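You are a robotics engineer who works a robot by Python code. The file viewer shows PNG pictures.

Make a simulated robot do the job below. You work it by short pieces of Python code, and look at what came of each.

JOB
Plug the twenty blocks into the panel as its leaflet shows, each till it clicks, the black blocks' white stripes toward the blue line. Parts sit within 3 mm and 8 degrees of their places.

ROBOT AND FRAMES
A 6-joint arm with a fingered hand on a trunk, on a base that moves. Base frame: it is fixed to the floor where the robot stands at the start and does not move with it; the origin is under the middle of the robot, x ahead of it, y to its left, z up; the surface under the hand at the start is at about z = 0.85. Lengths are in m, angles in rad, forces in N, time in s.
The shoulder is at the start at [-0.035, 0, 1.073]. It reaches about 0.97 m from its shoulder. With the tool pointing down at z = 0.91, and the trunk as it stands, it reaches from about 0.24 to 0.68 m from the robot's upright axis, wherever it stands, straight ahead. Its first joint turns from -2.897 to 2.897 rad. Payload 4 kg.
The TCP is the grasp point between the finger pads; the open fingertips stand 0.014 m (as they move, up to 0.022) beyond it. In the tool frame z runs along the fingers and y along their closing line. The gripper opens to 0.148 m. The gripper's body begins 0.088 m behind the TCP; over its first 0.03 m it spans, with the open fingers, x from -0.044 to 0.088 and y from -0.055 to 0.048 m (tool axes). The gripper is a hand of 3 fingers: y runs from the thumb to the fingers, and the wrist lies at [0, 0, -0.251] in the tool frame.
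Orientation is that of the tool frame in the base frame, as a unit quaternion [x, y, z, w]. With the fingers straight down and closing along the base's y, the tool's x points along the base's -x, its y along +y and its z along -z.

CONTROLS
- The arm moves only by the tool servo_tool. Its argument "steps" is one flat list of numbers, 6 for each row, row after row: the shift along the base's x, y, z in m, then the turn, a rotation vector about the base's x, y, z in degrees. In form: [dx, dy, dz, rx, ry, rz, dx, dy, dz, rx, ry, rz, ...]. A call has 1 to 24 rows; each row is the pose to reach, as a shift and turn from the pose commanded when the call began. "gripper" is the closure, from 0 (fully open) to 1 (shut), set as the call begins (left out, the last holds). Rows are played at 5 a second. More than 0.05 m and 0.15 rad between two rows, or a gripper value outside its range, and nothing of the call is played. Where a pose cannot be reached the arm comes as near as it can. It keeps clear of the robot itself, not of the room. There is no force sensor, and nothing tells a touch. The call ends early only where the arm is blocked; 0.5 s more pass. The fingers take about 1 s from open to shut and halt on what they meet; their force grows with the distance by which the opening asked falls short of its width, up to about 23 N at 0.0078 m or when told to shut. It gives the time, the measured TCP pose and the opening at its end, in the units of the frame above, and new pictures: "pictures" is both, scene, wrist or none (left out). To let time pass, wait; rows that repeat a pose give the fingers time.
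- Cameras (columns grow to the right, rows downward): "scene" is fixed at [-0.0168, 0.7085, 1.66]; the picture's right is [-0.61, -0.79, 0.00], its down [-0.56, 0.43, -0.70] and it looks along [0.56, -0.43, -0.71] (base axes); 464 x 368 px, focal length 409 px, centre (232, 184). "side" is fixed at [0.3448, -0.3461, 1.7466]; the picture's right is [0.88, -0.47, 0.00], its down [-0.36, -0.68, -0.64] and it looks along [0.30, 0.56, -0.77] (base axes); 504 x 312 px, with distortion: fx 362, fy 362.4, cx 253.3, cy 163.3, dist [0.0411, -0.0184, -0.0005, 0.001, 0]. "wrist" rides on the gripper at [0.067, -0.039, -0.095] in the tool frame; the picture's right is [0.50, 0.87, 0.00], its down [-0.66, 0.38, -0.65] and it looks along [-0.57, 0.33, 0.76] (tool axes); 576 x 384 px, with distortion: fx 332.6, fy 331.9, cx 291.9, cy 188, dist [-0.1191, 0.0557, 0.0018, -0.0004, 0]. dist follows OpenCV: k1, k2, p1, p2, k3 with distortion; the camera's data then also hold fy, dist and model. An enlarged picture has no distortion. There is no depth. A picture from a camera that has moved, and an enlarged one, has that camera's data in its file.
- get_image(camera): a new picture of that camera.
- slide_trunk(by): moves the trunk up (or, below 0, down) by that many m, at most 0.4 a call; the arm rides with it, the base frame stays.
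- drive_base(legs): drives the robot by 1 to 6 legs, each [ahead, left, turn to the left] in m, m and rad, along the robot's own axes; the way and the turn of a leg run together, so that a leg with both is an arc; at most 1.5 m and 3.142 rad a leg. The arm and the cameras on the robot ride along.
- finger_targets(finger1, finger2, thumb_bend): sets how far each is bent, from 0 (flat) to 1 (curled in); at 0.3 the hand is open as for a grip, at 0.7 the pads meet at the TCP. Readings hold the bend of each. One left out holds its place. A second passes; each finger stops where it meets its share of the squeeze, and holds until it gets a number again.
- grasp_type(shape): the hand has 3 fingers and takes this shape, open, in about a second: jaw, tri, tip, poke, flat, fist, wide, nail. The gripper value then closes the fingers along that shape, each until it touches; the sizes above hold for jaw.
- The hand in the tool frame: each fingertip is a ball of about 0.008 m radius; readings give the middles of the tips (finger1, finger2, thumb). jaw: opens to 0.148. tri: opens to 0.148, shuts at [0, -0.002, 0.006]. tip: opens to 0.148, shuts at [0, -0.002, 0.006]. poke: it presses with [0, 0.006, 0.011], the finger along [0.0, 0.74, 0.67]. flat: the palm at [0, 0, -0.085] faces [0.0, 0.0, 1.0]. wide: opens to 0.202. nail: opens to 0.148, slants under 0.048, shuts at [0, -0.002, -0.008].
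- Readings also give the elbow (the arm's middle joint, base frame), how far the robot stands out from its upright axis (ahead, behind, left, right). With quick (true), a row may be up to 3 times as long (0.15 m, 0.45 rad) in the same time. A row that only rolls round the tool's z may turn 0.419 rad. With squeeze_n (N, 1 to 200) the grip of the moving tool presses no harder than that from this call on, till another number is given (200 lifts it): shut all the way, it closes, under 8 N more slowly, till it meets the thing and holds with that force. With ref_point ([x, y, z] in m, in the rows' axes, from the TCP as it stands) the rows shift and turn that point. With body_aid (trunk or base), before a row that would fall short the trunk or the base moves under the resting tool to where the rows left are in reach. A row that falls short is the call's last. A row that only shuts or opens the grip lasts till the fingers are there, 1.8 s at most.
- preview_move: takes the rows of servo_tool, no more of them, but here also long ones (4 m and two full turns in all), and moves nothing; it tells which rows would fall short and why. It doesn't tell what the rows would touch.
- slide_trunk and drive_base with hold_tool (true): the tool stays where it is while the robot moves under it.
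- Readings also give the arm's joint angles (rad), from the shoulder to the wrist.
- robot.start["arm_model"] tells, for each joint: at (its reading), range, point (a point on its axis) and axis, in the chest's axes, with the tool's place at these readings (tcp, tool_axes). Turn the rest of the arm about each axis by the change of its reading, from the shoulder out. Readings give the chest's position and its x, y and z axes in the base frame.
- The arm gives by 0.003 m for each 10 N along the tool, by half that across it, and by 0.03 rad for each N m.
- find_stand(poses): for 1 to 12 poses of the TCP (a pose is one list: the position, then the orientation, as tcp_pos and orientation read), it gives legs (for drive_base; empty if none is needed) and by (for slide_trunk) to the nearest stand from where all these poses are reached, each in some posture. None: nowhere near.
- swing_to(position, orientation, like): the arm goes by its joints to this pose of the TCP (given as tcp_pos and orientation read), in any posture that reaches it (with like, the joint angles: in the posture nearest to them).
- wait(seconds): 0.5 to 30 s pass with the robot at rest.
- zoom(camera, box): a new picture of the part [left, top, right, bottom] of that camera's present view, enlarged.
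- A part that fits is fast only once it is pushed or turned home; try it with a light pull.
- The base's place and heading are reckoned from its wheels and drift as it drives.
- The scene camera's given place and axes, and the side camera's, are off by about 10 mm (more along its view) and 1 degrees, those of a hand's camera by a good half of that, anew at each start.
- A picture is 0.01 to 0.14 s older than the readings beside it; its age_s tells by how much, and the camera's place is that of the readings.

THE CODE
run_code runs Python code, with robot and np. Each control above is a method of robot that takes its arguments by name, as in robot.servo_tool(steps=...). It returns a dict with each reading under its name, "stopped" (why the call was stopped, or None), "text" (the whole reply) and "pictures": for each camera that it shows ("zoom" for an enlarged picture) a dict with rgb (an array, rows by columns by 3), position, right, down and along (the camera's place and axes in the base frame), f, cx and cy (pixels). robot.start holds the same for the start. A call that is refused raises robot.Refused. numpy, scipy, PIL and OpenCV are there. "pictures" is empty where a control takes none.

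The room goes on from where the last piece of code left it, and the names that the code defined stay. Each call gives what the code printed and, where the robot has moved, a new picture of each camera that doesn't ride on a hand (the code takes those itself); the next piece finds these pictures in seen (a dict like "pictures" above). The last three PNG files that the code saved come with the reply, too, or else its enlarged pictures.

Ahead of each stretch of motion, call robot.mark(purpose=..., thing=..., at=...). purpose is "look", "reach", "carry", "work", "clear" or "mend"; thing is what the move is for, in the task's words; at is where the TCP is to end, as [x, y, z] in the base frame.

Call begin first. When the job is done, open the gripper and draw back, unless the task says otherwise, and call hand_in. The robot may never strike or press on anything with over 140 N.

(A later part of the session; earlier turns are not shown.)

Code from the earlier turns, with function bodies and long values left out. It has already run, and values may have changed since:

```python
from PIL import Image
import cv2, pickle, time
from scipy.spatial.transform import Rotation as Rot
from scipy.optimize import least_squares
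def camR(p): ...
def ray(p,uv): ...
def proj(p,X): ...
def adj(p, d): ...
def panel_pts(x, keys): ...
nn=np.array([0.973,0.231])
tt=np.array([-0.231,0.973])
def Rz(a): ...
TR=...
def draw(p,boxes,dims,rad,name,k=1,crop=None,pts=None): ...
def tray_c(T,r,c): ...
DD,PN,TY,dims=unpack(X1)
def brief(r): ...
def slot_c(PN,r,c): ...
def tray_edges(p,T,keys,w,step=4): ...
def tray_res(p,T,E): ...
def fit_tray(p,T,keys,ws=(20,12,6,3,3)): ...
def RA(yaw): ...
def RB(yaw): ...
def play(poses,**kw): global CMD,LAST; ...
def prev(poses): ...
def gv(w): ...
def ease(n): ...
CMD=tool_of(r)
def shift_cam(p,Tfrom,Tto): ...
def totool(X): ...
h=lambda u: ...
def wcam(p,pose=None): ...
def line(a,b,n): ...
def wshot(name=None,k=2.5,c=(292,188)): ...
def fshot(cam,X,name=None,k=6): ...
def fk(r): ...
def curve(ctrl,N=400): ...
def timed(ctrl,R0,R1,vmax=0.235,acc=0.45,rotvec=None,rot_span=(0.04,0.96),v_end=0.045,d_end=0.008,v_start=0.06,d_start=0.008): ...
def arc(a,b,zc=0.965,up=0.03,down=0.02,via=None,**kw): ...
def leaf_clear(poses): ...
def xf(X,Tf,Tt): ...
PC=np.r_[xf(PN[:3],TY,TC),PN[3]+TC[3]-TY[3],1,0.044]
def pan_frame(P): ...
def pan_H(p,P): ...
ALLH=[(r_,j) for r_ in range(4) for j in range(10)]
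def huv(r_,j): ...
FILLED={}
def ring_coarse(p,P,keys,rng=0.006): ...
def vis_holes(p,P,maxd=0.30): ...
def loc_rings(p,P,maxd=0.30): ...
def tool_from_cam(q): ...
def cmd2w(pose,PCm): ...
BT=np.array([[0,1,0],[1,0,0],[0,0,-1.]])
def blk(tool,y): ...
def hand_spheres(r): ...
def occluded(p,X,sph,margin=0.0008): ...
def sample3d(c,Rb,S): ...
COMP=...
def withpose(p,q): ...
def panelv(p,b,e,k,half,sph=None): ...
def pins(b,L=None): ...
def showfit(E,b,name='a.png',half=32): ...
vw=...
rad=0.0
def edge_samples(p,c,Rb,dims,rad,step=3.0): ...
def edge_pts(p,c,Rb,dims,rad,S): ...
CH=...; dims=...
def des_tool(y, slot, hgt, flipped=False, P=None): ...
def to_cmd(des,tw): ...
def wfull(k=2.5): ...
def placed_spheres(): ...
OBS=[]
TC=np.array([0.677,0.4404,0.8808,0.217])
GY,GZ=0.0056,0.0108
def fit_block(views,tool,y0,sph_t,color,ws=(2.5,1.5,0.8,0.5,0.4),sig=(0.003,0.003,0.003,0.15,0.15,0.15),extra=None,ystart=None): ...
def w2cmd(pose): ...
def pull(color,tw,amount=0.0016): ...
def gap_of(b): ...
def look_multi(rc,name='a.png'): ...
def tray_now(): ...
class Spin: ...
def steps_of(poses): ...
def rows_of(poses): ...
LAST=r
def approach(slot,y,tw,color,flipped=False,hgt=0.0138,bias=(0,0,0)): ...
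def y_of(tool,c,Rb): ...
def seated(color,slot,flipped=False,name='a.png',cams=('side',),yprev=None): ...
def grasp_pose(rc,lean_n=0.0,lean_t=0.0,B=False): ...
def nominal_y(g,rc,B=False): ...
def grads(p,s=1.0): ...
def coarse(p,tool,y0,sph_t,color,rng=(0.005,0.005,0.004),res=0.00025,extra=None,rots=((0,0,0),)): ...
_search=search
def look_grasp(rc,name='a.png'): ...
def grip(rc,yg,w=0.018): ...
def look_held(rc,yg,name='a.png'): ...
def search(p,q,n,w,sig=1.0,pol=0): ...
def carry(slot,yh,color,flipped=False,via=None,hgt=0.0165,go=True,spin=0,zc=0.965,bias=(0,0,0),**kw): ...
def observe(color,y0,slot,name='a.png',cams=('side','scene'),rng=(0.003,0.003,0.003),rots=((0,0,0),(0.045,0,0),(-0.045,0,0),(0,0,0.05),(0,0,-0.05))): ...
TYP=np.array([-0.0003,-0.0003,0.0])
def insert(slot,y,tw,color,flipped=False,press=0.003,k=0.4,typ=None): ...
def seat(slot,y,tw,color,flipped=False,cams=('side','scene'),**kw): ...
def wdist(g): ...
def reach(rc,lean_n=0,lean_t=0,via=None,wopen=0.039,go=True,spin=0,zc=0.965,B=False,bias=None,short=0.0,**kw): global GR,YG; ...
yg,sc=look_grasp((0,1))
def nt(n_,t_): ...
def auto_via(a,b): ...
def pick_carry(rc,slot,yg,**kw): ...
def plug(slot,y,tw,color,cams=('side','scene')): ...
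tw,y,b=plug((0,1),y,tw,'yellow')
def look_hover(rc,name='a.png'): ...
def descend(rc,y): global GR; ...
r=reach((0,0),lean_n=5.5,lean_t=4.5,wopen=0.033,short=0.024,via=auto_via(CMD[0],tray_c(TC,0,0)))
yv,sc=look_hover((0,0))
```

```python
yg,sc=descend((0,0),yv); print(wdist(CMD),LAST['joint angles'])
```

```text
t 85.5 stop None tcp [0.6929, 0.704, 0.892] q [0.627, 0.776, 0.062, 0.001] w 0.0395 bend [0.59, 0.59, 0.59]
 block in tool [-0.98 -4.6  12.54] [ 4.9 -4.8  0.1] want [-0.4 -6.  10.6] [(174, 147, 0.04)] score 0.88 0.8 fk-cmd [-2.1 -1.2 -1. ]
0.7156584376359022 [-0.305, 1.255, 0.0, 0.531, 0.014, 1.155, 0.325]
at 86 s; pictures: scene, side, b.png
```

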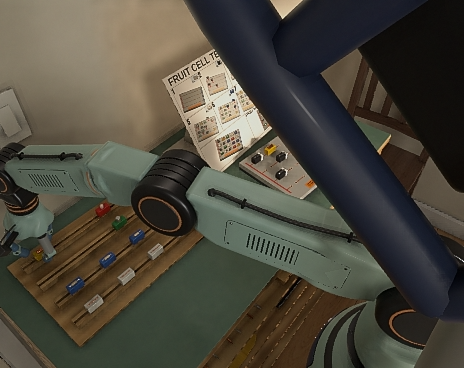

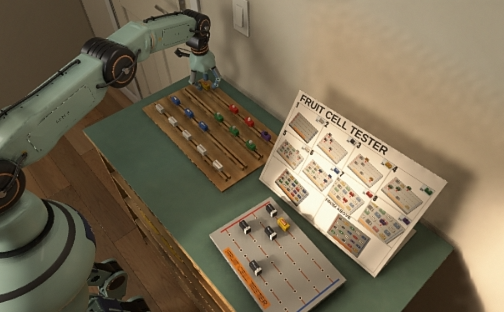

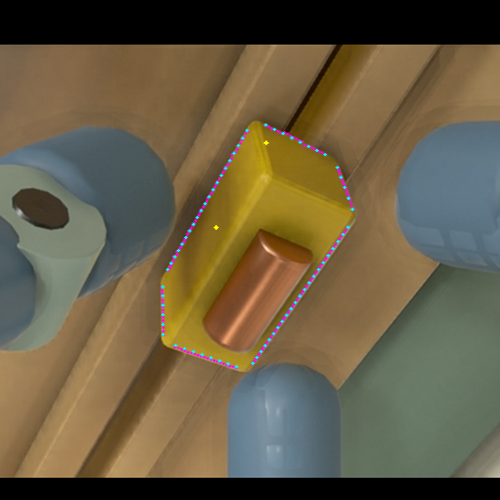

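```python
LW=0.25
def feat(p):
    if p.get('lw')!=LW:
        f=np.log(p['rgb'].astype(np.float32)+12); m=f.mean(2,keepdims=True)
        p['feat']=cv2.GaussianBlur(np.concatenate([m*LW,(f-m)*1.6],2),(0,0),0.7); p['lw']=LW; p.pop('gr1.0',None)
    return p['feat']
yg,sc=look_grasp((0,0),'b.png')
if yg[2]<0.0118 and sc>0.8:
    tw,y,b=pick_carry((0,0),(3,4),yg)
```

```text
block in tool [-1.1  -4.57 12.56] [ 4.8 -4.9  0.1] want [-0.4 -6.  10.6] [(174, 167, 0.04)] score 0.88 0.92 fk-cmd [-2.1 -1.2 -1. ]
at 86 s; pictures: b.png
```

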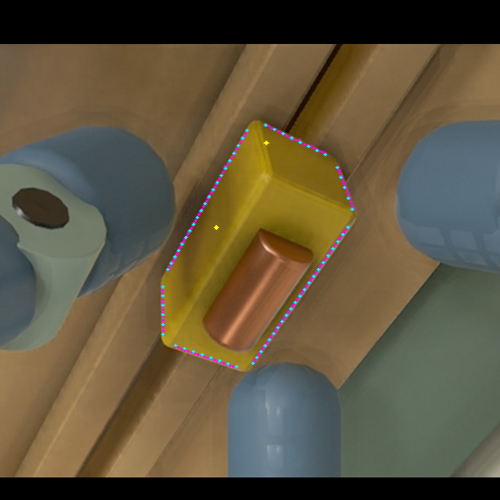

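```python
z=wcam(wshot(None,3.2,(292,160))); b=blk(CMD,yg)
draw(z,[b],dims,rad,'a.png',2.5)
m=wfull(); feat(m); pw=wcam(m)
Tw,E,s=fit_tray(pw,TC+[0.002,0,0,0],[(0,2),(0,3),(1,2),(1,3),(0,4),(2,1)],ws=(10,6,3,3)); print(Tw-TC,np.median(np.abs(s.fun)),y_of(CMD,tray_c(Tw,0,0),RA(Tw[3])@BT)[:3]*1000)
_=fshot('side',CMD[0],'b.png')
```

```text
[ 0.0029 -0.0032 -0.0027 -0.0042] 0.24160609791046483 [-3.6439 -4.5464 12.6182]
at 86 s; pictures: a.png, b.png
```

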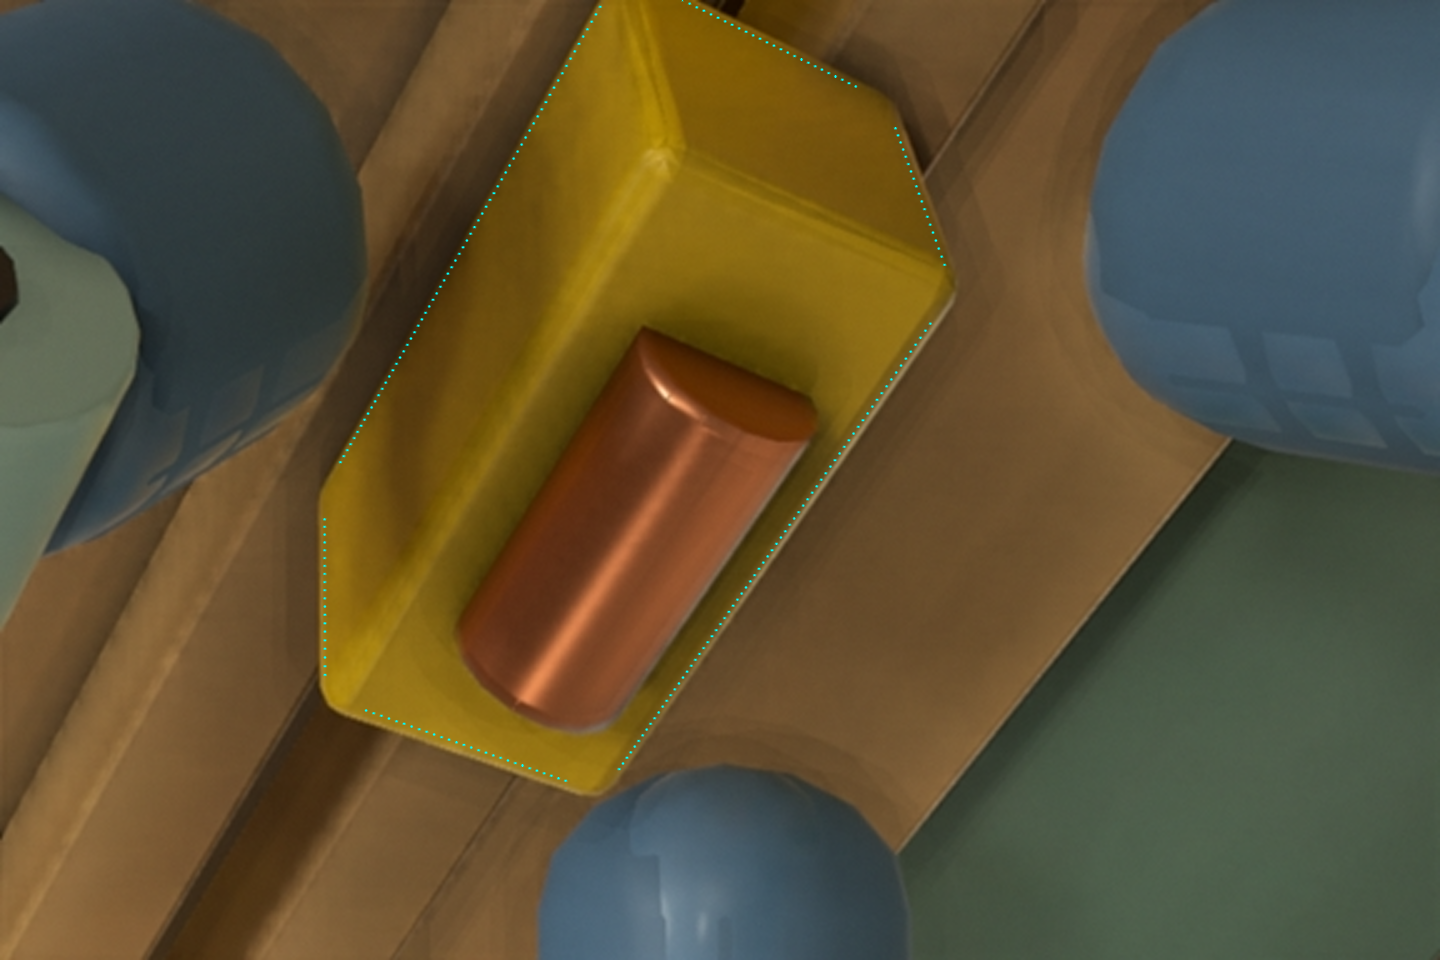

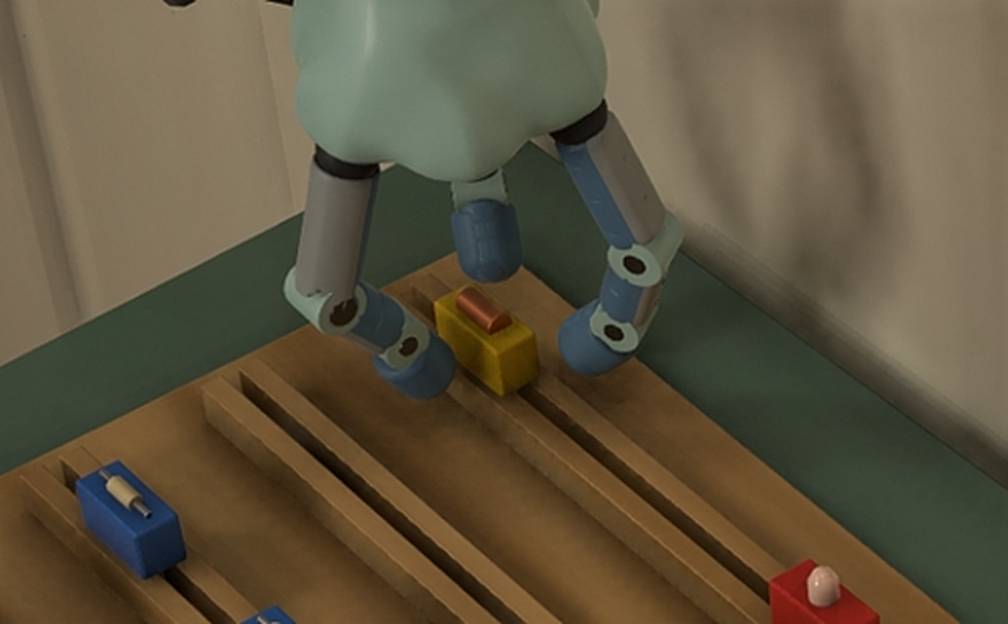

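```python
LW=0.6
def feat(p):
    if p.get('lw')!=('lin',LW):
        f=p['rgb'].astype(np.float32)/80; m=f.mean(2,keepdims=True)
        p['feat']=cv2.GaussianBlur(np.concatenate([m*LW,(f-m)*1.8],2),(0,0),0.7); p['lw']=('lin',LW); p.pop('gr1.0',None)
    return p['feat']
EE=[tray_edges(p,TY,ks,3,3) for p,ks in vw]
for free in (1,0):
    def f(z):
        global dims,CH
        dims=z[:3]; CH=np.r_[z[3],0]; out=[(z[:3]-[0.016,0.034,0.018])*(1e6 if not free else 1)]
        for i,((p,ks),E_) in enumerate(zip(vw,EE)):
            d=z[4+6*i:10+6*i]; out.append(tray_res(adj(p,d),TY,E_)); out.append(d*100)
        return np.concatenate(out)
    s=least_squares(f,np.r_[0.016,0.034,0.018,0.001,np.zeros(30)],x_scale=0.001,loss='cauchy',f_scale=0.4); print(s.x[:4]*1000,s.cost)
    if free: keep=s.x[:4].copy()
dims=keep[:3].copy(); CH=np.r_[keep[3],0]
yg,sc=look_grasp((0,0),'b.png')
draw(wcam(wshot(None,3.2,(292,160))),[blk(CMD,yg)],dims,rad,'a.png',2);
```

```text
[15.7348 33.7364 17.8494  0.9011] 149.8805044212121
[15.9999 33.9999 18.      1.1858] 175.66913614892928
 block in tool [-0.03 -5.09 10.6 ] [ 5.6 -4.4  0.1] want [-0.4 -6.  10.6] [(174, 167, 0.02)] score 0.85 0.94 fk-cmd [-2.1 -1.2 -1. ]
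at 86 s; pictures: b.png, a.png
```

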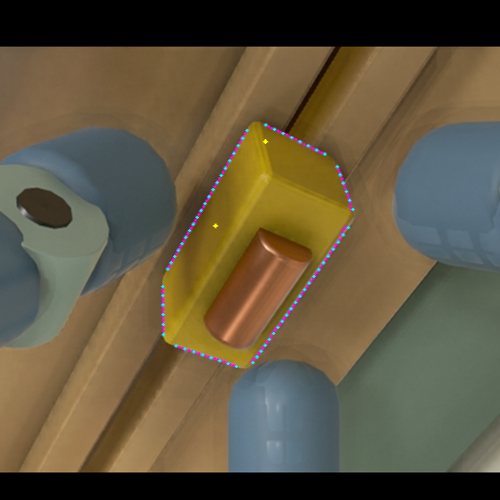

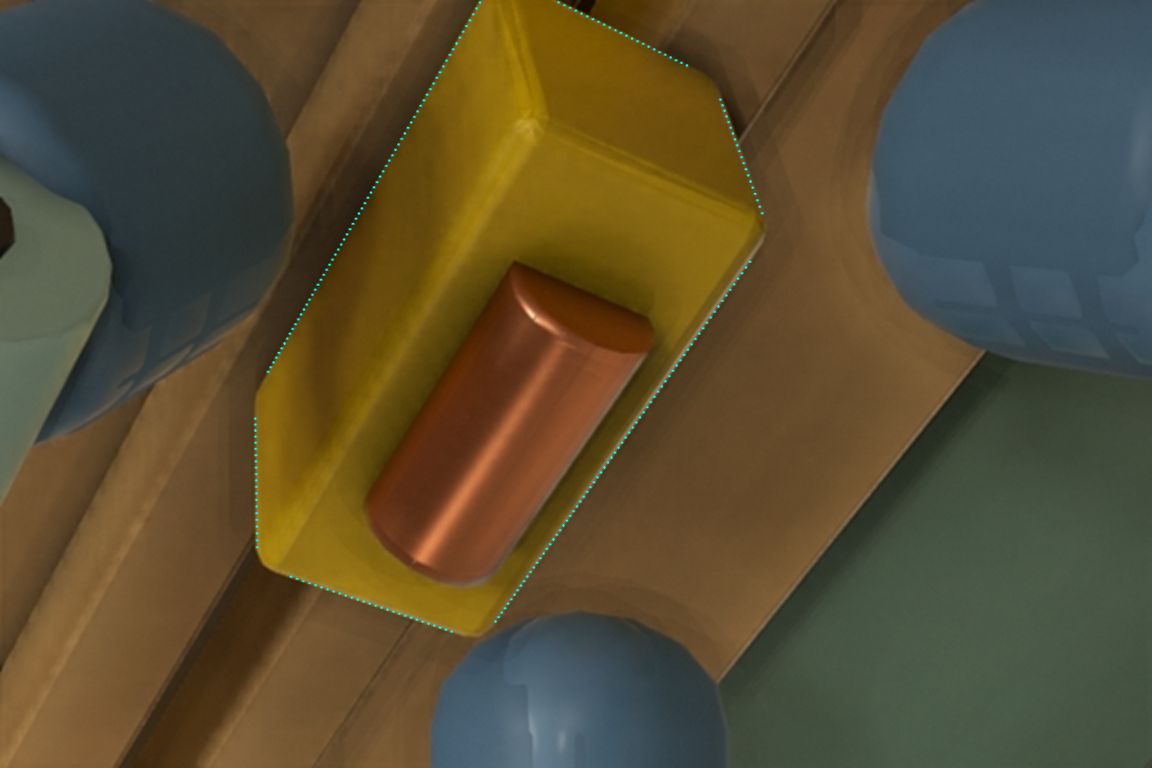

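```python
tw,y,b=pick_carry((0,0),(3,4),yg,vmax=0.245,acc=0.5)
```

```text
t 87.0 stop None tcp [0.6924, 0.7038, 0.8913] q [0.627, 0.776, 0.061, 0.001] w 0.0216 bend [0.71, 0.71, 0.63]
[[0.0062, 0.0071, 0.0026], [-0.0061, 0.0071, 0.0013], [0.0005, -0.0203, 0.0047]]
 held [-0.23 -5.18  9.28] [ 0.7 -4.7  0.6] [(67, 67, 0.04)] score 0.84 0.96
rows 23 leaflet 0.064 [0.048 0.007]
every row is in reach
t 92.0 stop None tcp [0.5331, -0.1186, 0.9132] q [0.654, 0.755, 0.034, -0.025] w 0.0206 bend [0.71, 0.71, 0.64]
[[0.0079, 0.0068, 0.0018], [-0.0077, 0.008, 0.0024], [-0.0006, -0.0198, 0.0062]] [-1.5  1.3 -1. ]
rings 7 0.02 tool-cmd mm [ 2.1  -0.14  0.56] deg [0.01 0.11 0.21] scores [0.99, 1.0] spread 0.07
 in hand [-0.43 -4.74 10.05] [-2.9 -4.1  0.1] [(68, 68, 0.01), (8, 7, 0.05), (42, 0, 9)] pins-holes [[3.9, 0.18, 4.44], [3.99, 0.19, 4.24]] gap 16.29 tilt [-3.8 -1.1]
at 92 s; pictures: scene, side, c.png, a.png
```

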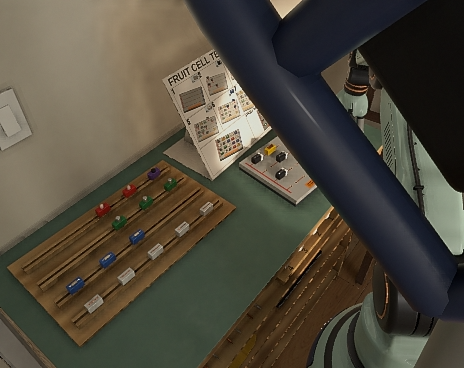

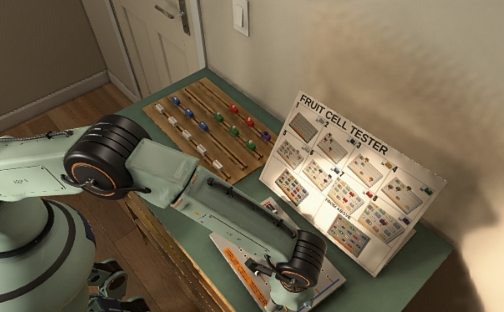

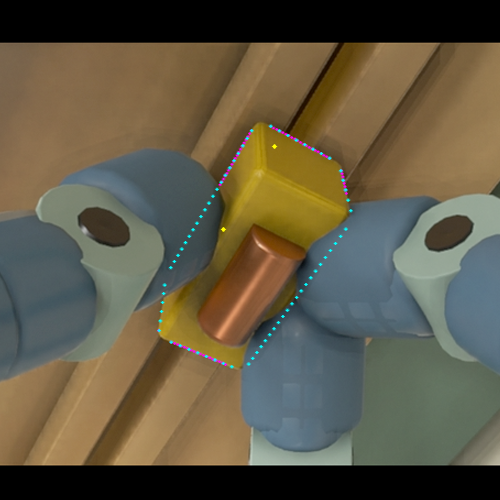

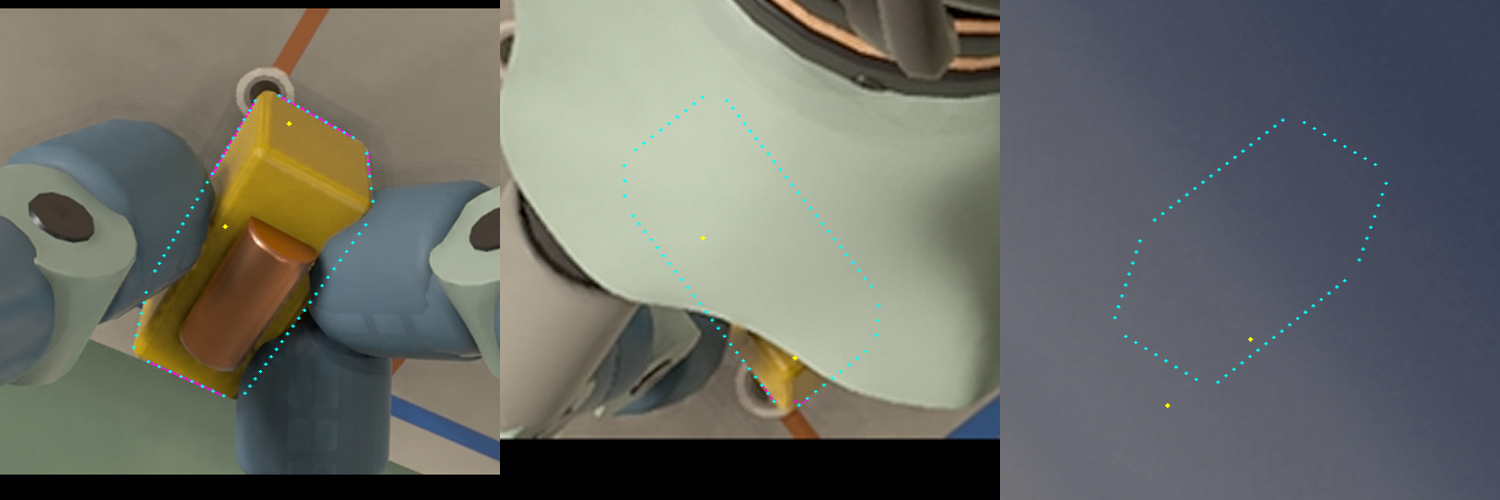

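```python
TYP=np.array([0.0012,-0.0003,0.0])
tw,y,b=plug((3,4),y,tw,'yellow',cams=('side',))
```

```text
t 93.1 stop None tcp [0.5321, -0.1191, 0.9103] q [0.657, 0.752, 0.005, -0.044] w 0.0206 bend [0.71, 0.71, 0.64]
[-0.6  0.6 -0.2]
rings 6 0.02 tool-cmd mm [1.83 0.06 0.13] deg [0.05 0.09 0.04] scores [1.04, 1.05] spread 0.06
 in hand [-0.5  -4.72 10.17] [-3.2 -3.5 -0.2] [(68, 68, 0.01), (31, 29, 0.02)] pins-holes [[0.11, 0.45, 1.93], [0.15, 0.46, 1.71]] gap 13.82 tilt [-0.3 -0.7]
t 94.6 stop None tcp [0.5314, -0.1197, 0.8966] q [0.658, 0.752, -0.001, -0.038] w 0.0209 bend [0.71, 0.71, 0.63]
[[0.0079, 0.0068, 0.0018], [-0.0073, 0.0084, 0.0017], [-0.0008, -0.019, 0.0058]] [0.2 1.9 1.2]
SEAT rings 6 tool-cmd [ 1.75 -0.7   2.46] in hand [ 0.21 -4.82  9.45] [-2.9 -3.3 -0.2] [(68, 67, 0.02), (29, 15, 0.08)] scores [0.83, 0.83, 0.65, 0.26] gap 0.1 off [-0.07 -0.07]
t 95.5 stop None tcp [0.5313, -0.1202, 0.8961] q [0.657, 0.753, -0.001, -0.038] w 0.0199 bend [0.71, 0.71, 0.64]
SEAT rings 5 tool-cmd [ 1.46 -0.52 -1.62] in hand [-0.01 -4.52  9.87] [-2.9 -3.3 -0.2] [(69, 66, 0.02), (29, 15, 0.1)] scores [0.81, 0.81, 0.7, 0.27] gap 0.04 off [-0.06 -0.05]
HELD
at 95 s; pictures: scene, side, c.png, a.png, b.png
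```

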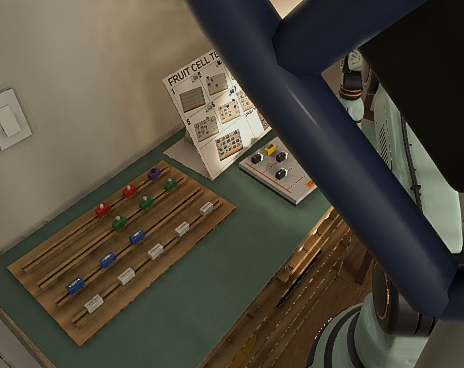

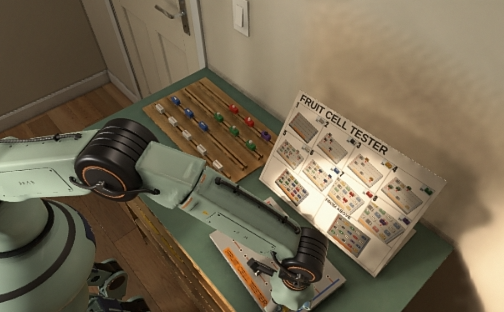

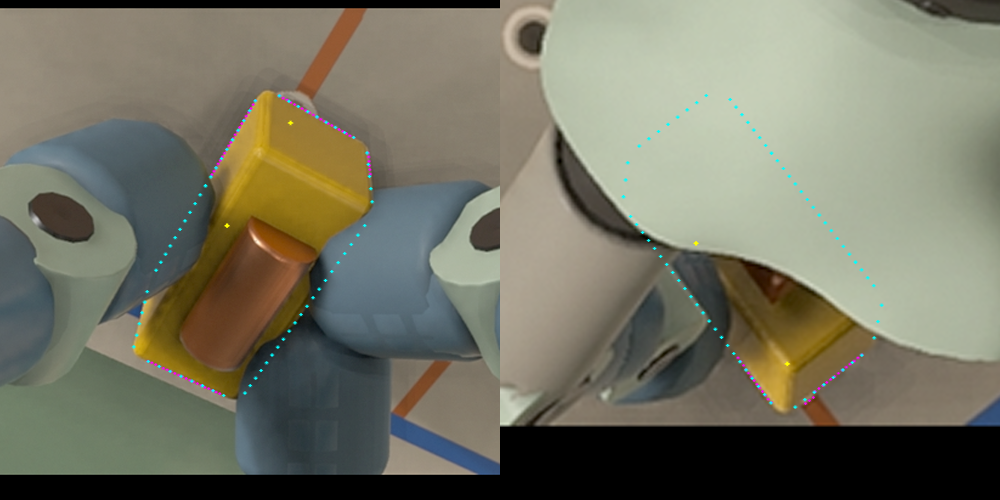

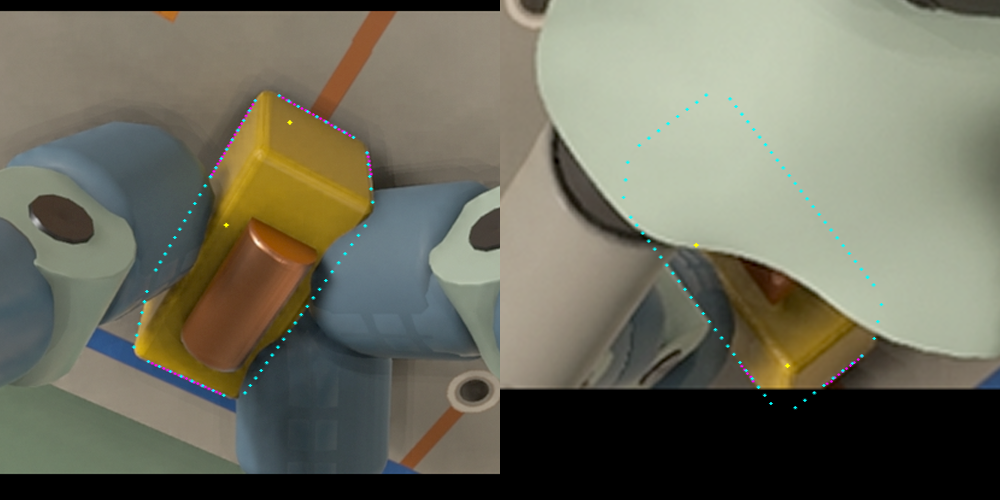

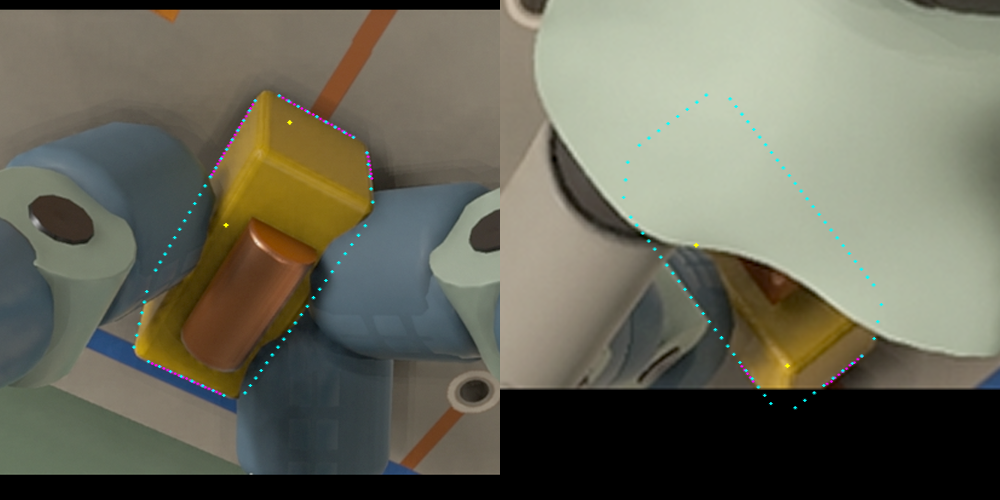

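```python
def raybox(o,X,c,Rb,half):
    ob=(o-c)@Rb; d=(X-o)@Rb
    with np.errstate(divide='ignore',invalid='ignore'):
        t1=(-half-ob)/d; t2=(half-ob)/d
    tn=np.minimum(t1,t2).max(1); tf=np.maximum(t1,t2).min(1)
    return (tn<tf)&(tn<1.0)&(tf>0)
def panel_samples(p,tool,held=None,maxd=0.24,skip=None):
    o=p['position']; sp=hand_spheres(LAST); sph=np.c_[tool[0]+sp[:,:3]@tool[1].T,sp[:,3]]
    Rb=Rz(PN[3]); boxes={k:slot_c(PN,*k)+[0,0,0.009] for k in FILLED if k!=skip}; Xs=[];Ns=[];Ws=[];own=[]
    comps=[np.r_[c+Rb@q[:3],q[3]] for k,c in boxes.items() for q in COMP[FILLED[k]]]
    for k,c in boxes.items():
        v=c-o
        if v@p['along']<0.04 or np.linalg.norm(v)>maxd: continue
        ppm=p['f']/(v@p['along'])/1000
        S=edge_samples(p,c,Rb,dims,rad,ppm*1.0); q,n=edge_pts(p,c,Rb,dims,rad,S); X=sample3d(c,Rb,S)
        keep=np.ones(len(X),bool)
        if FILLED[k]=='black': yb=-((X-c)@Rb)[:,1]; keep=~((yb>0.008)&(yb<0.0165))
        dq=np.array([ray(p,u) for u in q]); X=o+dq*np.linalg.norm(X-o,axis=1)[:,None]
        cs=np.array([np.r_[c+Rb@a[:3],a[3]] for a in COMP[FILLED[k]]]); keep&=~occluded(p,o+dq*3,cs,0.0008)
        Xs.append(X[keep]);Ns.append(n[keep]);Ws+=[0.13]*keep.sum();own+=[k]*keep.sum()
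    th=np.radians([a for a in range(0,360,12) if abs(np.sin(np.radians(a)))>0.4]); o_,eu,ev=pan_frame(PN)
    for k in ALLH:
        if (k[0],k[1]//2) in boxes: continue
        c=panel_pts(PN,[k])[0]; v=c-o
        if v@p['along']<0.04 or np.linalg.norm(v)>maxd: continue
        dr=np.outer(np.cos(th),eu)+np.outer(np.sin(th),ev); tg=np.outer(-np.sin(th),eu)+np.outer(np.cos(th),ev); X=c+0.00425*dr
        t2=proj(p,X+tg*1e-4)-proj(p,X); n=np.c_[t2[:,1],-t2[:,0]]; n/=np.linalg.norm(n,axis=1,keepdims=True)
        Xs.append(X);Ns.append(n);Ws+=[0.06]*len(X);own+=[('h',k)]*len(X)
    X=np.concatenate(Xs);n=np.concatenate(Ns);W=np.array(Ws); u=proj(p,X)
    vis=(u[:,0]>15)&(u[:,1]>15)&(u[:,0]<p['rgb'].shape[1]-15)&(u[:,1]<p['rgb'].shape[0]-15)&~occluded(p,X,sph,0.0015)
    for k,c in boxes.items(): vis&=~(raybox(o,X,c,Rb,dims/2+0.0005)&np.array([a!=k for a in own]))
    if comps: vis&=~(occluded(p,X,np.array(comps),0.0005))
    if held is not None: vis&=~raybox(o,X,held[0],held[1],dims/2+[0.002,0.002,0.003])
    return X[vis],n[vis],W[vis],[a for a,v in zip(own,vis) if v]
def loc_all(p,y0=None,name=None,skip=None):
    tool=tool_from_cam(p); held=None if y0 is None else blk(tool,y0)
    X,n,W,own=panel_samples(p,tool,held,skip=skip); gx,gy=grads(p)
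    idx=np.linspace(0,len(X)-1,min(len(X),300)).astype(int)
    ax=[np.arange(-0.004,0.00401,0.0004)]*2+[np.arange(-0.0035,0.00351,0.0005)]
    Dg=np.stack(np.meshgrid(*ax,indexing='ij'),-1).reshape(-1,3)
    Q=((X[idx]-p['position'])@camR(p).T)[None]-(Dg@camR(p).T)[:,None]
    U=(p['f']*Q[...,0]/Q[...,2]+p['cx']).astype(np.float32); Vv=(p['f']*Q[...,1]/Q[...,2]+p['cy']).astype(np.float32)
    a=cv2.remap(gx,U,Vv,cv2.INTER_LINEAR); b_=cv2.remap(gy,U,Vv,cv2.INTER_LINEAR); nx=n[None,idx,0:1].astype(np.float32); ny=n[None,idx,1:2].astype(np.float32)
    g=np.maximum(np.linalg.norm(a*nx+b_*ny,axis=2)-np.linalg.norm(-a*ny+b_*nx,axis=2),0); sc=(g/(g+0.02)).mean(1)
    q=dict(p); q['position']=p['position']+Dg[sc.argmax()]; d=np.zeros(6)
    for w in (0.9,0.6,0.4,0.35):
        c=adj(q,d); tool=tool_from_cam(c); X,n,W,own=panel_samples(c,tool,None if y0 is None else blk(tool,y0),skip=skip)
        ppm=c['f']/((X-c['position'])@c['along'])/1000
        e,g=_search(c,proj(c,X),n,max(2.0,w*6),0.6); ok=g>0.012
        def f(z):
            r_=((proj(adj(q,z),X[ok])-e[ok])*n[ok]).sum(1)/ppm[ok]/(W[ok]*max(1,w*3))
            return np.r_[np.sign(r_)*np.sqrt(np.log1p(r_*r_))*0.5,z[:3]/0.004,z[3:]/0.004]
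        s=least_squares(f,d,x_scale=0.001); d=s.x
    c=adj(q,d); r_=((proj(c,X)-e)*n).sum(1)/ppm; inl=ok&(np.abs(r_)<2*W)
    if name:
        im=c['rgb'].copy()
        for u,k in zip(proj(c,X),inl): cv2.circle(im,tuple(np.round(u*16).astype(int)),20,(0,255,255) if k else (255,0,0),-1,cv2.LINE_AA,4)
        Image.fromarray(im).save(name)
    return c,(len({a for a,k in zip(own,inl) if k and a[0]=='h'}),len({a for a,k in zip(own,inl) if k and a[0]!='h'})),round(float(inl.mean()),2)
m=wfull(); p0_=wcam(m,cmd2w(CMD,PC))
pa,ob,rms=loc_rings(p0_,PN); t0=time.time(); pb,cnt,fr=loc_all(p0_,y,'a.png',skip=(3,4)); print(time.time()-t0,cnt,fr)
ta,tb=tool_from_cam(pa),tool_from_cam(pb); print((ta[0]-tb[0])*1000,np.degrees(Rot.from_matrix(ta[1]@tb[1].T).as_rotvec()))
```

```text
4.154446601867676 (8, 0) 0.8
[ 0.0415  0.0629 -0.1723] [ 0.027  -0.046   0.0017]
at 95 s; pictures: a.png
```

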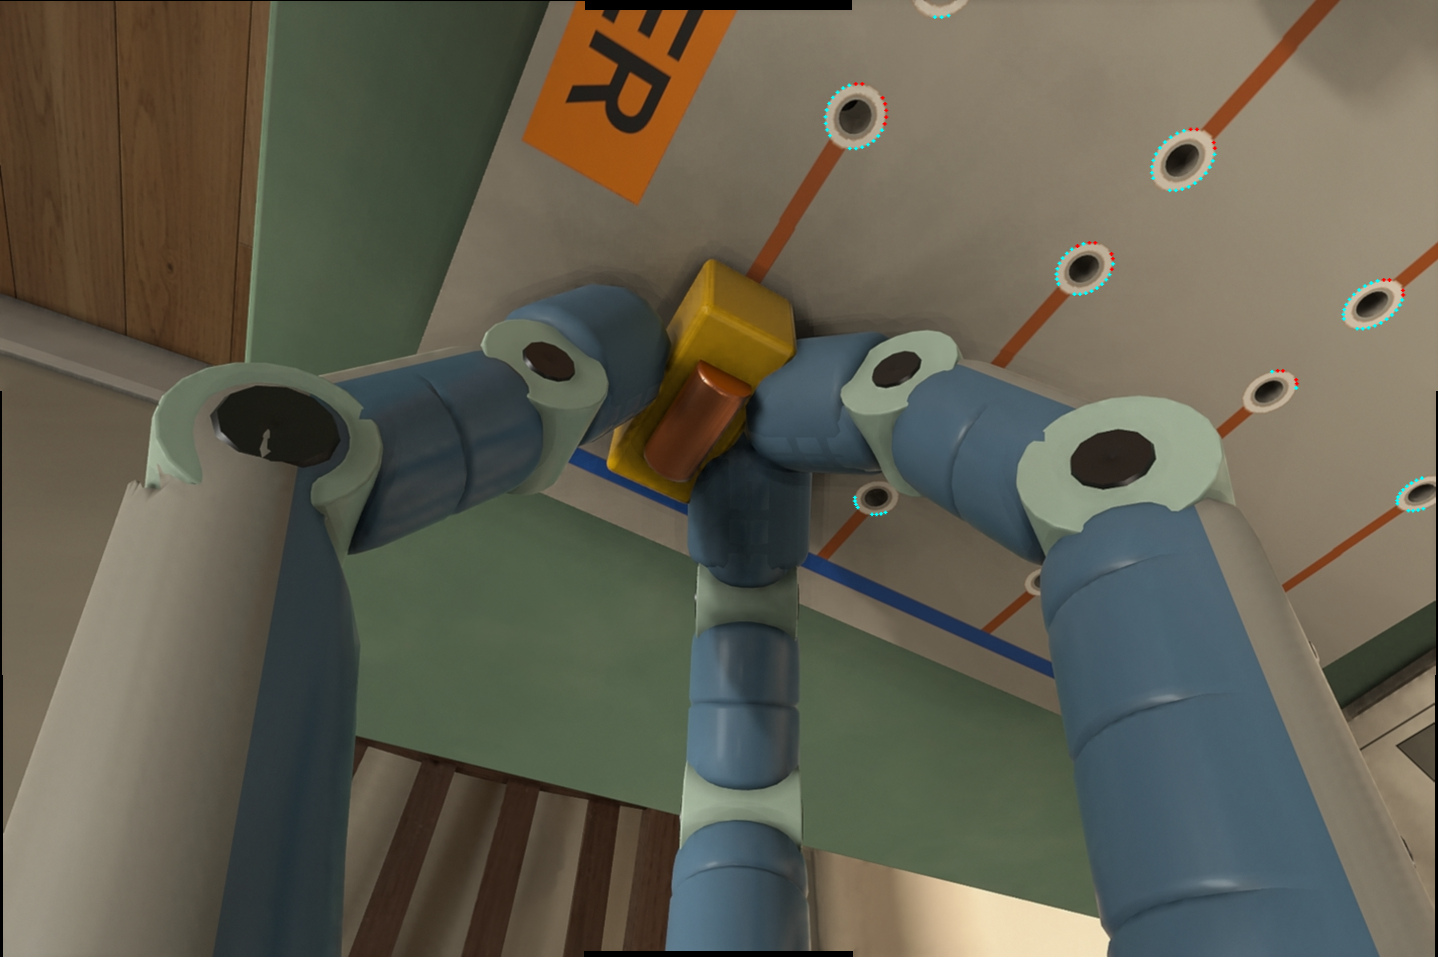

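```python
def locate(m,y0,slot):
    p0_=wcam(m,cmd2w(CMD,PC)); p0_['position']=p0_['position']+typ_of(slot)
    try: pa,ob,rms=loc_rings(p0_,PN)
    except Exception as e: pa,ob,rms=None,{},9
    if len(ob)>=7 and rms<0.15: return pa,('rings',len(ob))
    pb,cnt,fr=loc_all(p0_,y0,'loc.jpg',skip=slot); d=None
    if len(ob)>=3 and rms<0.15: d=((tool_from_cam(pa)[0]-tool_from_cam(pb)[0])*1000).round(2).tolist()
    return pb,('all',cnt,fr,len(ob),d)
def typ_of(slot): return np.array([-0.0002+0.0005*slot[1],0.0,0.0])
def observe(color,y0,slot,name='a.png',cams=('side','scene'),rng=(0.003,0.003,0.003),rots=((0,0,0),(0.045,0,0),(-0.045,0,0),(0,0,0.05),(0,0,-0.05))):
    global TYP
    TYP=typ_of(slot)
    m=wfull(); p,li=locate(m,y0,slot); tw=tool_from_cam(p)
    z=withpose(wshot(None,2.5,(285,150)),p); c=blk(tw,y0)[0]; sp=hand_spheres(LAST); ex=placed_spheres()
    vs=[z]+[fshot(k,c) for k in cams]
    sig=(0.003,0.003,0.002,0.08,0.03,0.12); res=[]
    for ys,ws in ((y0,(1.5,0.8,0.5,0.4)),(None,(1.0,0.6,0.4))):
        if ys is None: ys,s0=coarse(z,tw,y0,sp,color,rng=rng,res=0.0004,rots=rots)
        y,info,E,sd=fit_block(vs,tw,y0,sp,color,ws=ws,sig=sig,extra=ex,ystart=ys)
        res.append((info[0][1]/info[0][0]-info[0][2]+0.002*sum(i[1] for i in info[1:]),y,info,E,sd))
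    sc,y,info,E,sd=max(res,key=lambda a:a[0])
    b=blk(tw,y); showfit(E,b,name)
    hl=panel_pts(PN,[(slot[0],2*slot[1]),(slot[0],2*slot[1]+1)]); pn=pins(b)
    if pn[0,1]<pn[1,1]: pn=pn[::-1]
    tp=cmd2w(CMD,PC); up=b[1][:,2]; spread=np.abs(pins(blk(tw,res[0][1]))-pins(blk(tw,res[1][1]))).max()
    print(li,'tool-cmd mm',((tw[0]-tp[0])*1000).round(2),'deg',np.degrees(Rot.from_matrix(tw[1]@tp[1].T).as_rotvec()).round(2),'scores',[round(a[0],2) for a in res],'spread',round(spread*1000,2))
    print(' in hand',(y[:3]*1000).round(2),np.degrees(y[3:]).round(1),info,'pins-holes',((pn-hl)*1000).round(2).tolist(),'gap',round(gap_of(b)*1000,2),'tilt',np.degrees(up[:2]).round(1))
    OBS.append(dict(cmd=CMD,tw=tw,y=y,r=LAST,slot=slot,color=color,err=pn-hl,sc=sc,spread=spread,li=li))
    return tw,y,b
def seated(color,slot,flipped=False,name='a.png',cams=('side',)):
    Rb=(RB if flipped else RA)(PN[3])@BT; c0=slot_c(PN,*slot)+[0,0,0.009]
    m=wfull(); p,li=locate(m,OBS[-1]['y'],slot); tw=tool_from_cam(p)
    z=withpose(wshot(None,2.5,(285,150)),p); vs=[z]+[fshot(k,c0) for k in cams]; res=[]
    sp=hand_spheres(LAST); ex=placed_spheres()
    for gp in (0,0.001,0.002,0.0035):
        y0=y_of(tw,c0+[0,0,gp],Rb)
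        y,info,E,sd=fit_block(vs,tw,y0,sp,color,ws=(0.6,0.4),sig=(0.00015,0.00015,0.002,0.008,0.008,0.008),extra=ex)
        good=[i for i in info[1:] if i[1]>0.3*i[0]]
        res.append(((info[0][1]+sum(i[1] for i in good))/(info[0][0]+sum(i[0] for i in good))-info[0][2],y,info,E))
        if res[-1][0]>0.85: break
    sc,y,info,E=max(res,key=lambda a:a[0]); b=blk(tw,y); showfit(E,b,name); tp=cmd2w(CMD,PC)
    print('SEAT',li,'tool-cmd',((tw[0]-tp[0])*1000).round(2),'in hand',(y[:3]*1000).round(2),np.degrees(y[3:]).round(1),info,'scores',[round(a[0],2) for a in res],'gap',round(gap_of(b)*1000,2),'off',((b[0]-c0)[:2]*1000).round(2))
    return tw,y,b,sc
def pick_carry(rc,slot,yg,cams=('side','scene'),**kw):
    col=TR[rc[0]][rc[1]]
    yg=grip(rc,yg); yh,sc=look_held(rc,yg,'c.png')
    assert sc>0.65 and 0.016<LAST['width']<0.030,'grip doubtful'
    yc=yh.copy(); yc[1]=0.5*(yh[1]-0.0046); yc[3]=np.radians(-3.5); yc[4]=0.5*(yh[4]+YG[4])*0.9; yc[5]*=0.5
    carry(slot,yc,col,via=auto_via(CMD[0],slot_c(PC,*slot)),bias=-typ_of(slot),**kw)
    return observe(col,yc,slot,cams=cams)
r=reach((1,4),via=auto_via(CMD[0],tray_c(TC,1,4)))
yg,sc=look_grasp((1,4)); _=fshot('side',slot_c(PN,2,2),'b.png',3)
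```

```text
rows 19 leaflet 0.035 [0.047 0.013] wrist 0.6586
every row is in reach
t 100.4 stop None tcp [0.6991, 0.3568, 0.8903] q [0.63, 0.777, 0.001, -0.001] w 0.0392 bend [0.6, 0.6, 0.59]
 block in tool [-0.06 -4.88  9.78] [-0.3 -0.3 -0.3] want [-0.  -5.6 10.6] [(146, 139, 0.04)] score 0.77 0.91 fk-cmd [-2.7 -0.8 -0.5]
at 100 s; pictures: scene, side, a.png, b.png
```

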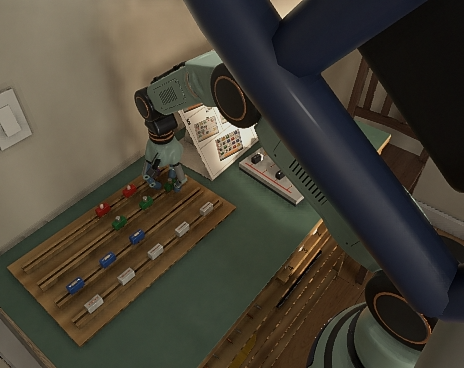

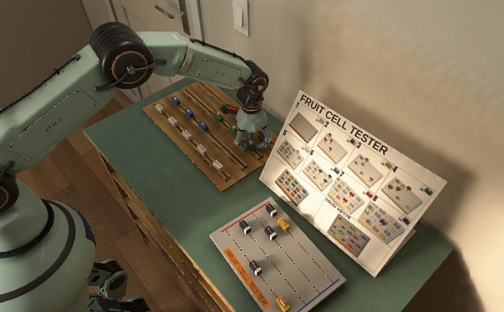

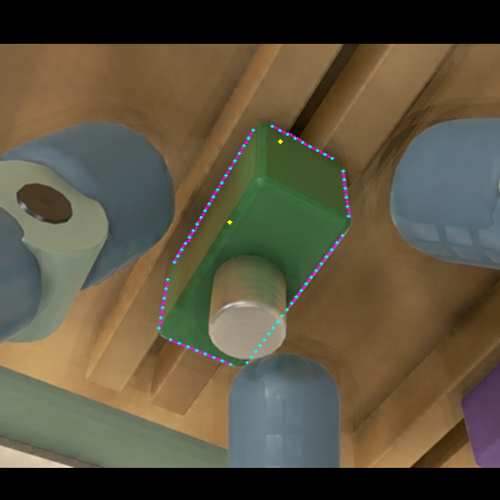

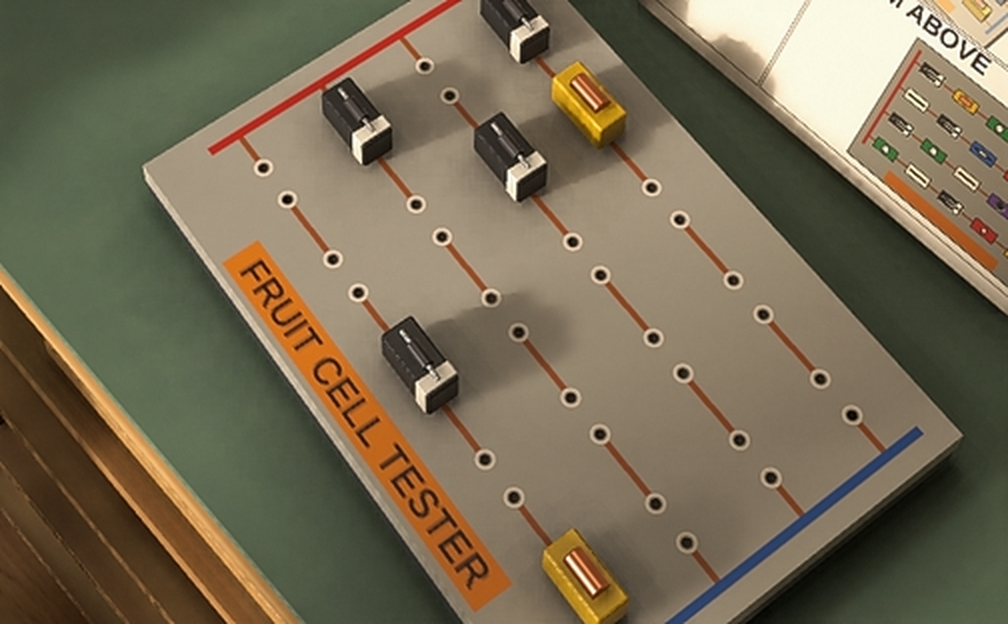

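```python
tw,y,b=pick_carry((1,4),(0,2),yg)
```

```text
t 101.7 stop None tcp [0.6989, 0.357, 0.8903] q [0.63, 0.777, 0.002, -0.001] w 0.0254 bend [0.71, 0.72, 0.63]
[[0.0056, 0.0084, 0.0001], [-0.0052, 0.0075, 0.0], [0.0005, -0.0179, 0.004]]
 held [-0.12 -4.57  8.07] [-2.3 -1.2 -0.5] [(68, 67, 0.01)] score 0.81 0.98
rows 16 leaflet 0.034 [0.044 0.014]
every row is in reach
t 105.3 stop None tcp [0.6491, 0.006, 0.9094] q [0.658, 0.753, -0.02, -0.023] w 0.0246 bend [0.71, 0.72, 0.63]
[[0.0063, 0.0073, 0.0009], [-0.0047, 0.008, 0.0013], [0.0005, -0.0179, 0.004]] [-0.3  2.3 -0.6]
('rings', 8) tool-cmd mm [ 1.94  1.53 -0.26] deg [-0.02 -0.01  0.3 ] scores [1.11, 1.11] spread 0.02
 in hand [ 0.06 -4.55  8.26] [-3.2  0.1 -0.9] [(66, 66, 0.02), (34, 34, 0.08), (35, 30, 0.01)] pins-holes [[0.86, 1.87, 4.15], [1.17, 1.92, 3.95]] gap 16.05 tilt [ 0.4 -0.6]
at 105 s; pictures: scene, side, c.png, a.png
```

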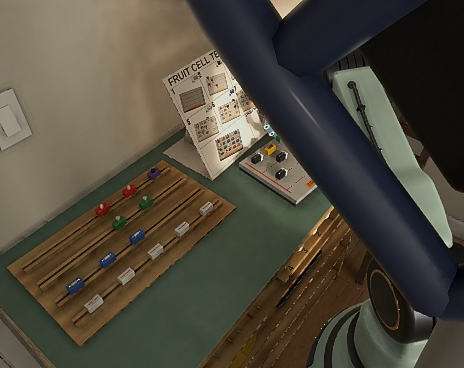

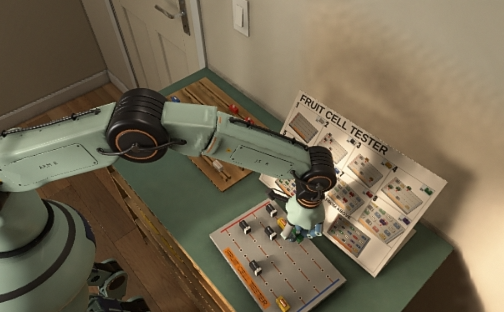

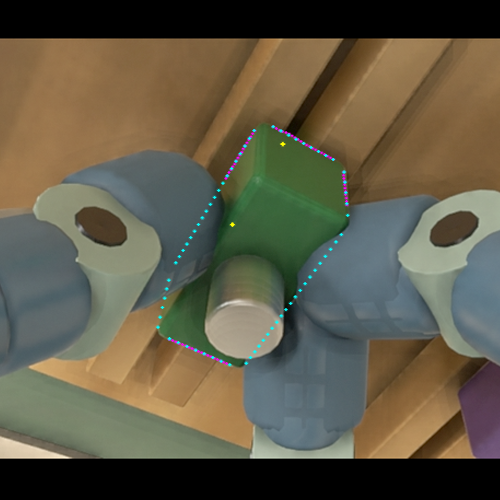

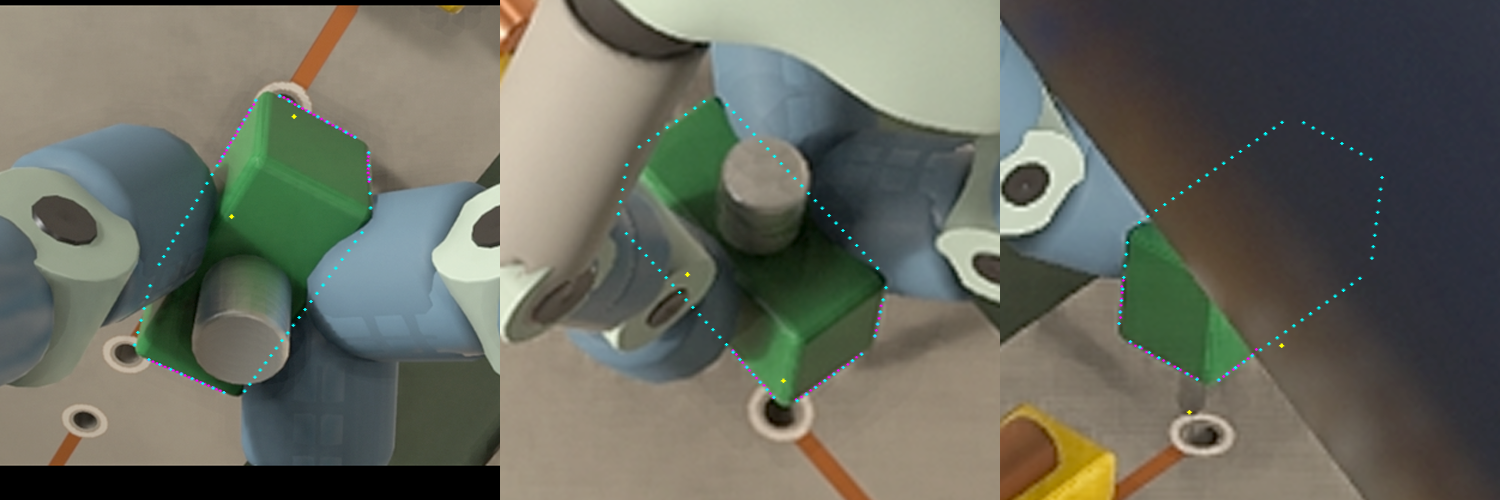

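```python
def insert(slot,y,tw,color,flipped=False,press=0.003,k=0.5,typ=None):
    gap0=blk(tw,y)[0][2]-0.009-PN[2]
    off=tw[0]-cmd2w(CMD,PC)[0]; bias=np.clip(k*(off-TYP),-0.0009,0.0009)
    hs=([(gap0+0.0135)/2] if gap0>0.0150 else [])+[0.0135,0.0118,0.008,0.004,0.0005,-press+0.0007,-press]
    seq=[to_cmd(des_tool(y,slot,h_,flipped),tw) for h_ in hs]; seq=[(p+bias,R) for p,R in seq]
    robot.mark(purpose='work',thing=color+' block',at=seq[-1][0].tolist())
    r=play(seq); brief(r); print(r['fingertips'],((fk(r)[0]-CMD[0])*1000).round(1)); return r
def plug(slot,y,tw,color,cams=('side','scene')):
    off=tw[0]-cmd2w(CMD,PC)[0]; k=0.5; o=OBS[-1]
    assert o['sc']>0.7
    if np.linalg.norm((off-TYP)[:2])>0.0024 or np.abs(o['err'][:,:2]).max()>0.0035:
        approach(slot,y,tw,color,hgt=0.0142,bias=np.clip(0.3*(off-TYP),-0.0007,0.0007))
        tw,y,b=observe(color,y,slot,'c.png',cams=cams); k=0.2
        assert np.abs(OBS[-1]['err'][:,:2]).max()<0.0022 and OBS[-1]['sc']>0.65
    return seat(slot,y,tw,color,cams=cams,k=k)
tw,y,b=plug((0,2),y,tw,'green',cams=('side',))
```

```text
t 107.3 stop None tcp [0.6488, 0.0049, 0.8943] q [0.666, 0.745, -0.022, -0.018] w 0.0247 bend [0.71, 0.72, 0.63]
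[[0.0057, 0.0068, 0.0003], [-0.0054, 0.0069, -0.0003], [-0.0005, -0.0198, 0.0056]] [2.  0.1 2. ]
SEAT ('rings', 8) tool-cmd [1.58 0.3  2.45] in hand [ 0.47 -4.71  7.89] [-3.2  0.2 -1.1] [(73, 62, 0.02), (36, 36, 0.1)] scores [0.88] gap -0.04 off [ 0.   -0.04]
t 108.0 stop None tcp [0.6472, 0.0038, 0.8937] q [0.666, 0.745, -0.021, -0.017] w 0.0246 bend [0.71, 0.72, 0.63]
SEAT ('rings', 8) tool-cmd [ 1.22  0.36 -1.67] in hand [ 0.37 -4.36  8.2 ] [-3.1  0.1 -1. ] [(72, 61, 0.02), (38, 38, 0.05)] scores [0.88] gap -0.04 off [-0.01 -0.05]
HELD
at 108 s; pictures: scene, side, a.png, b.png
```

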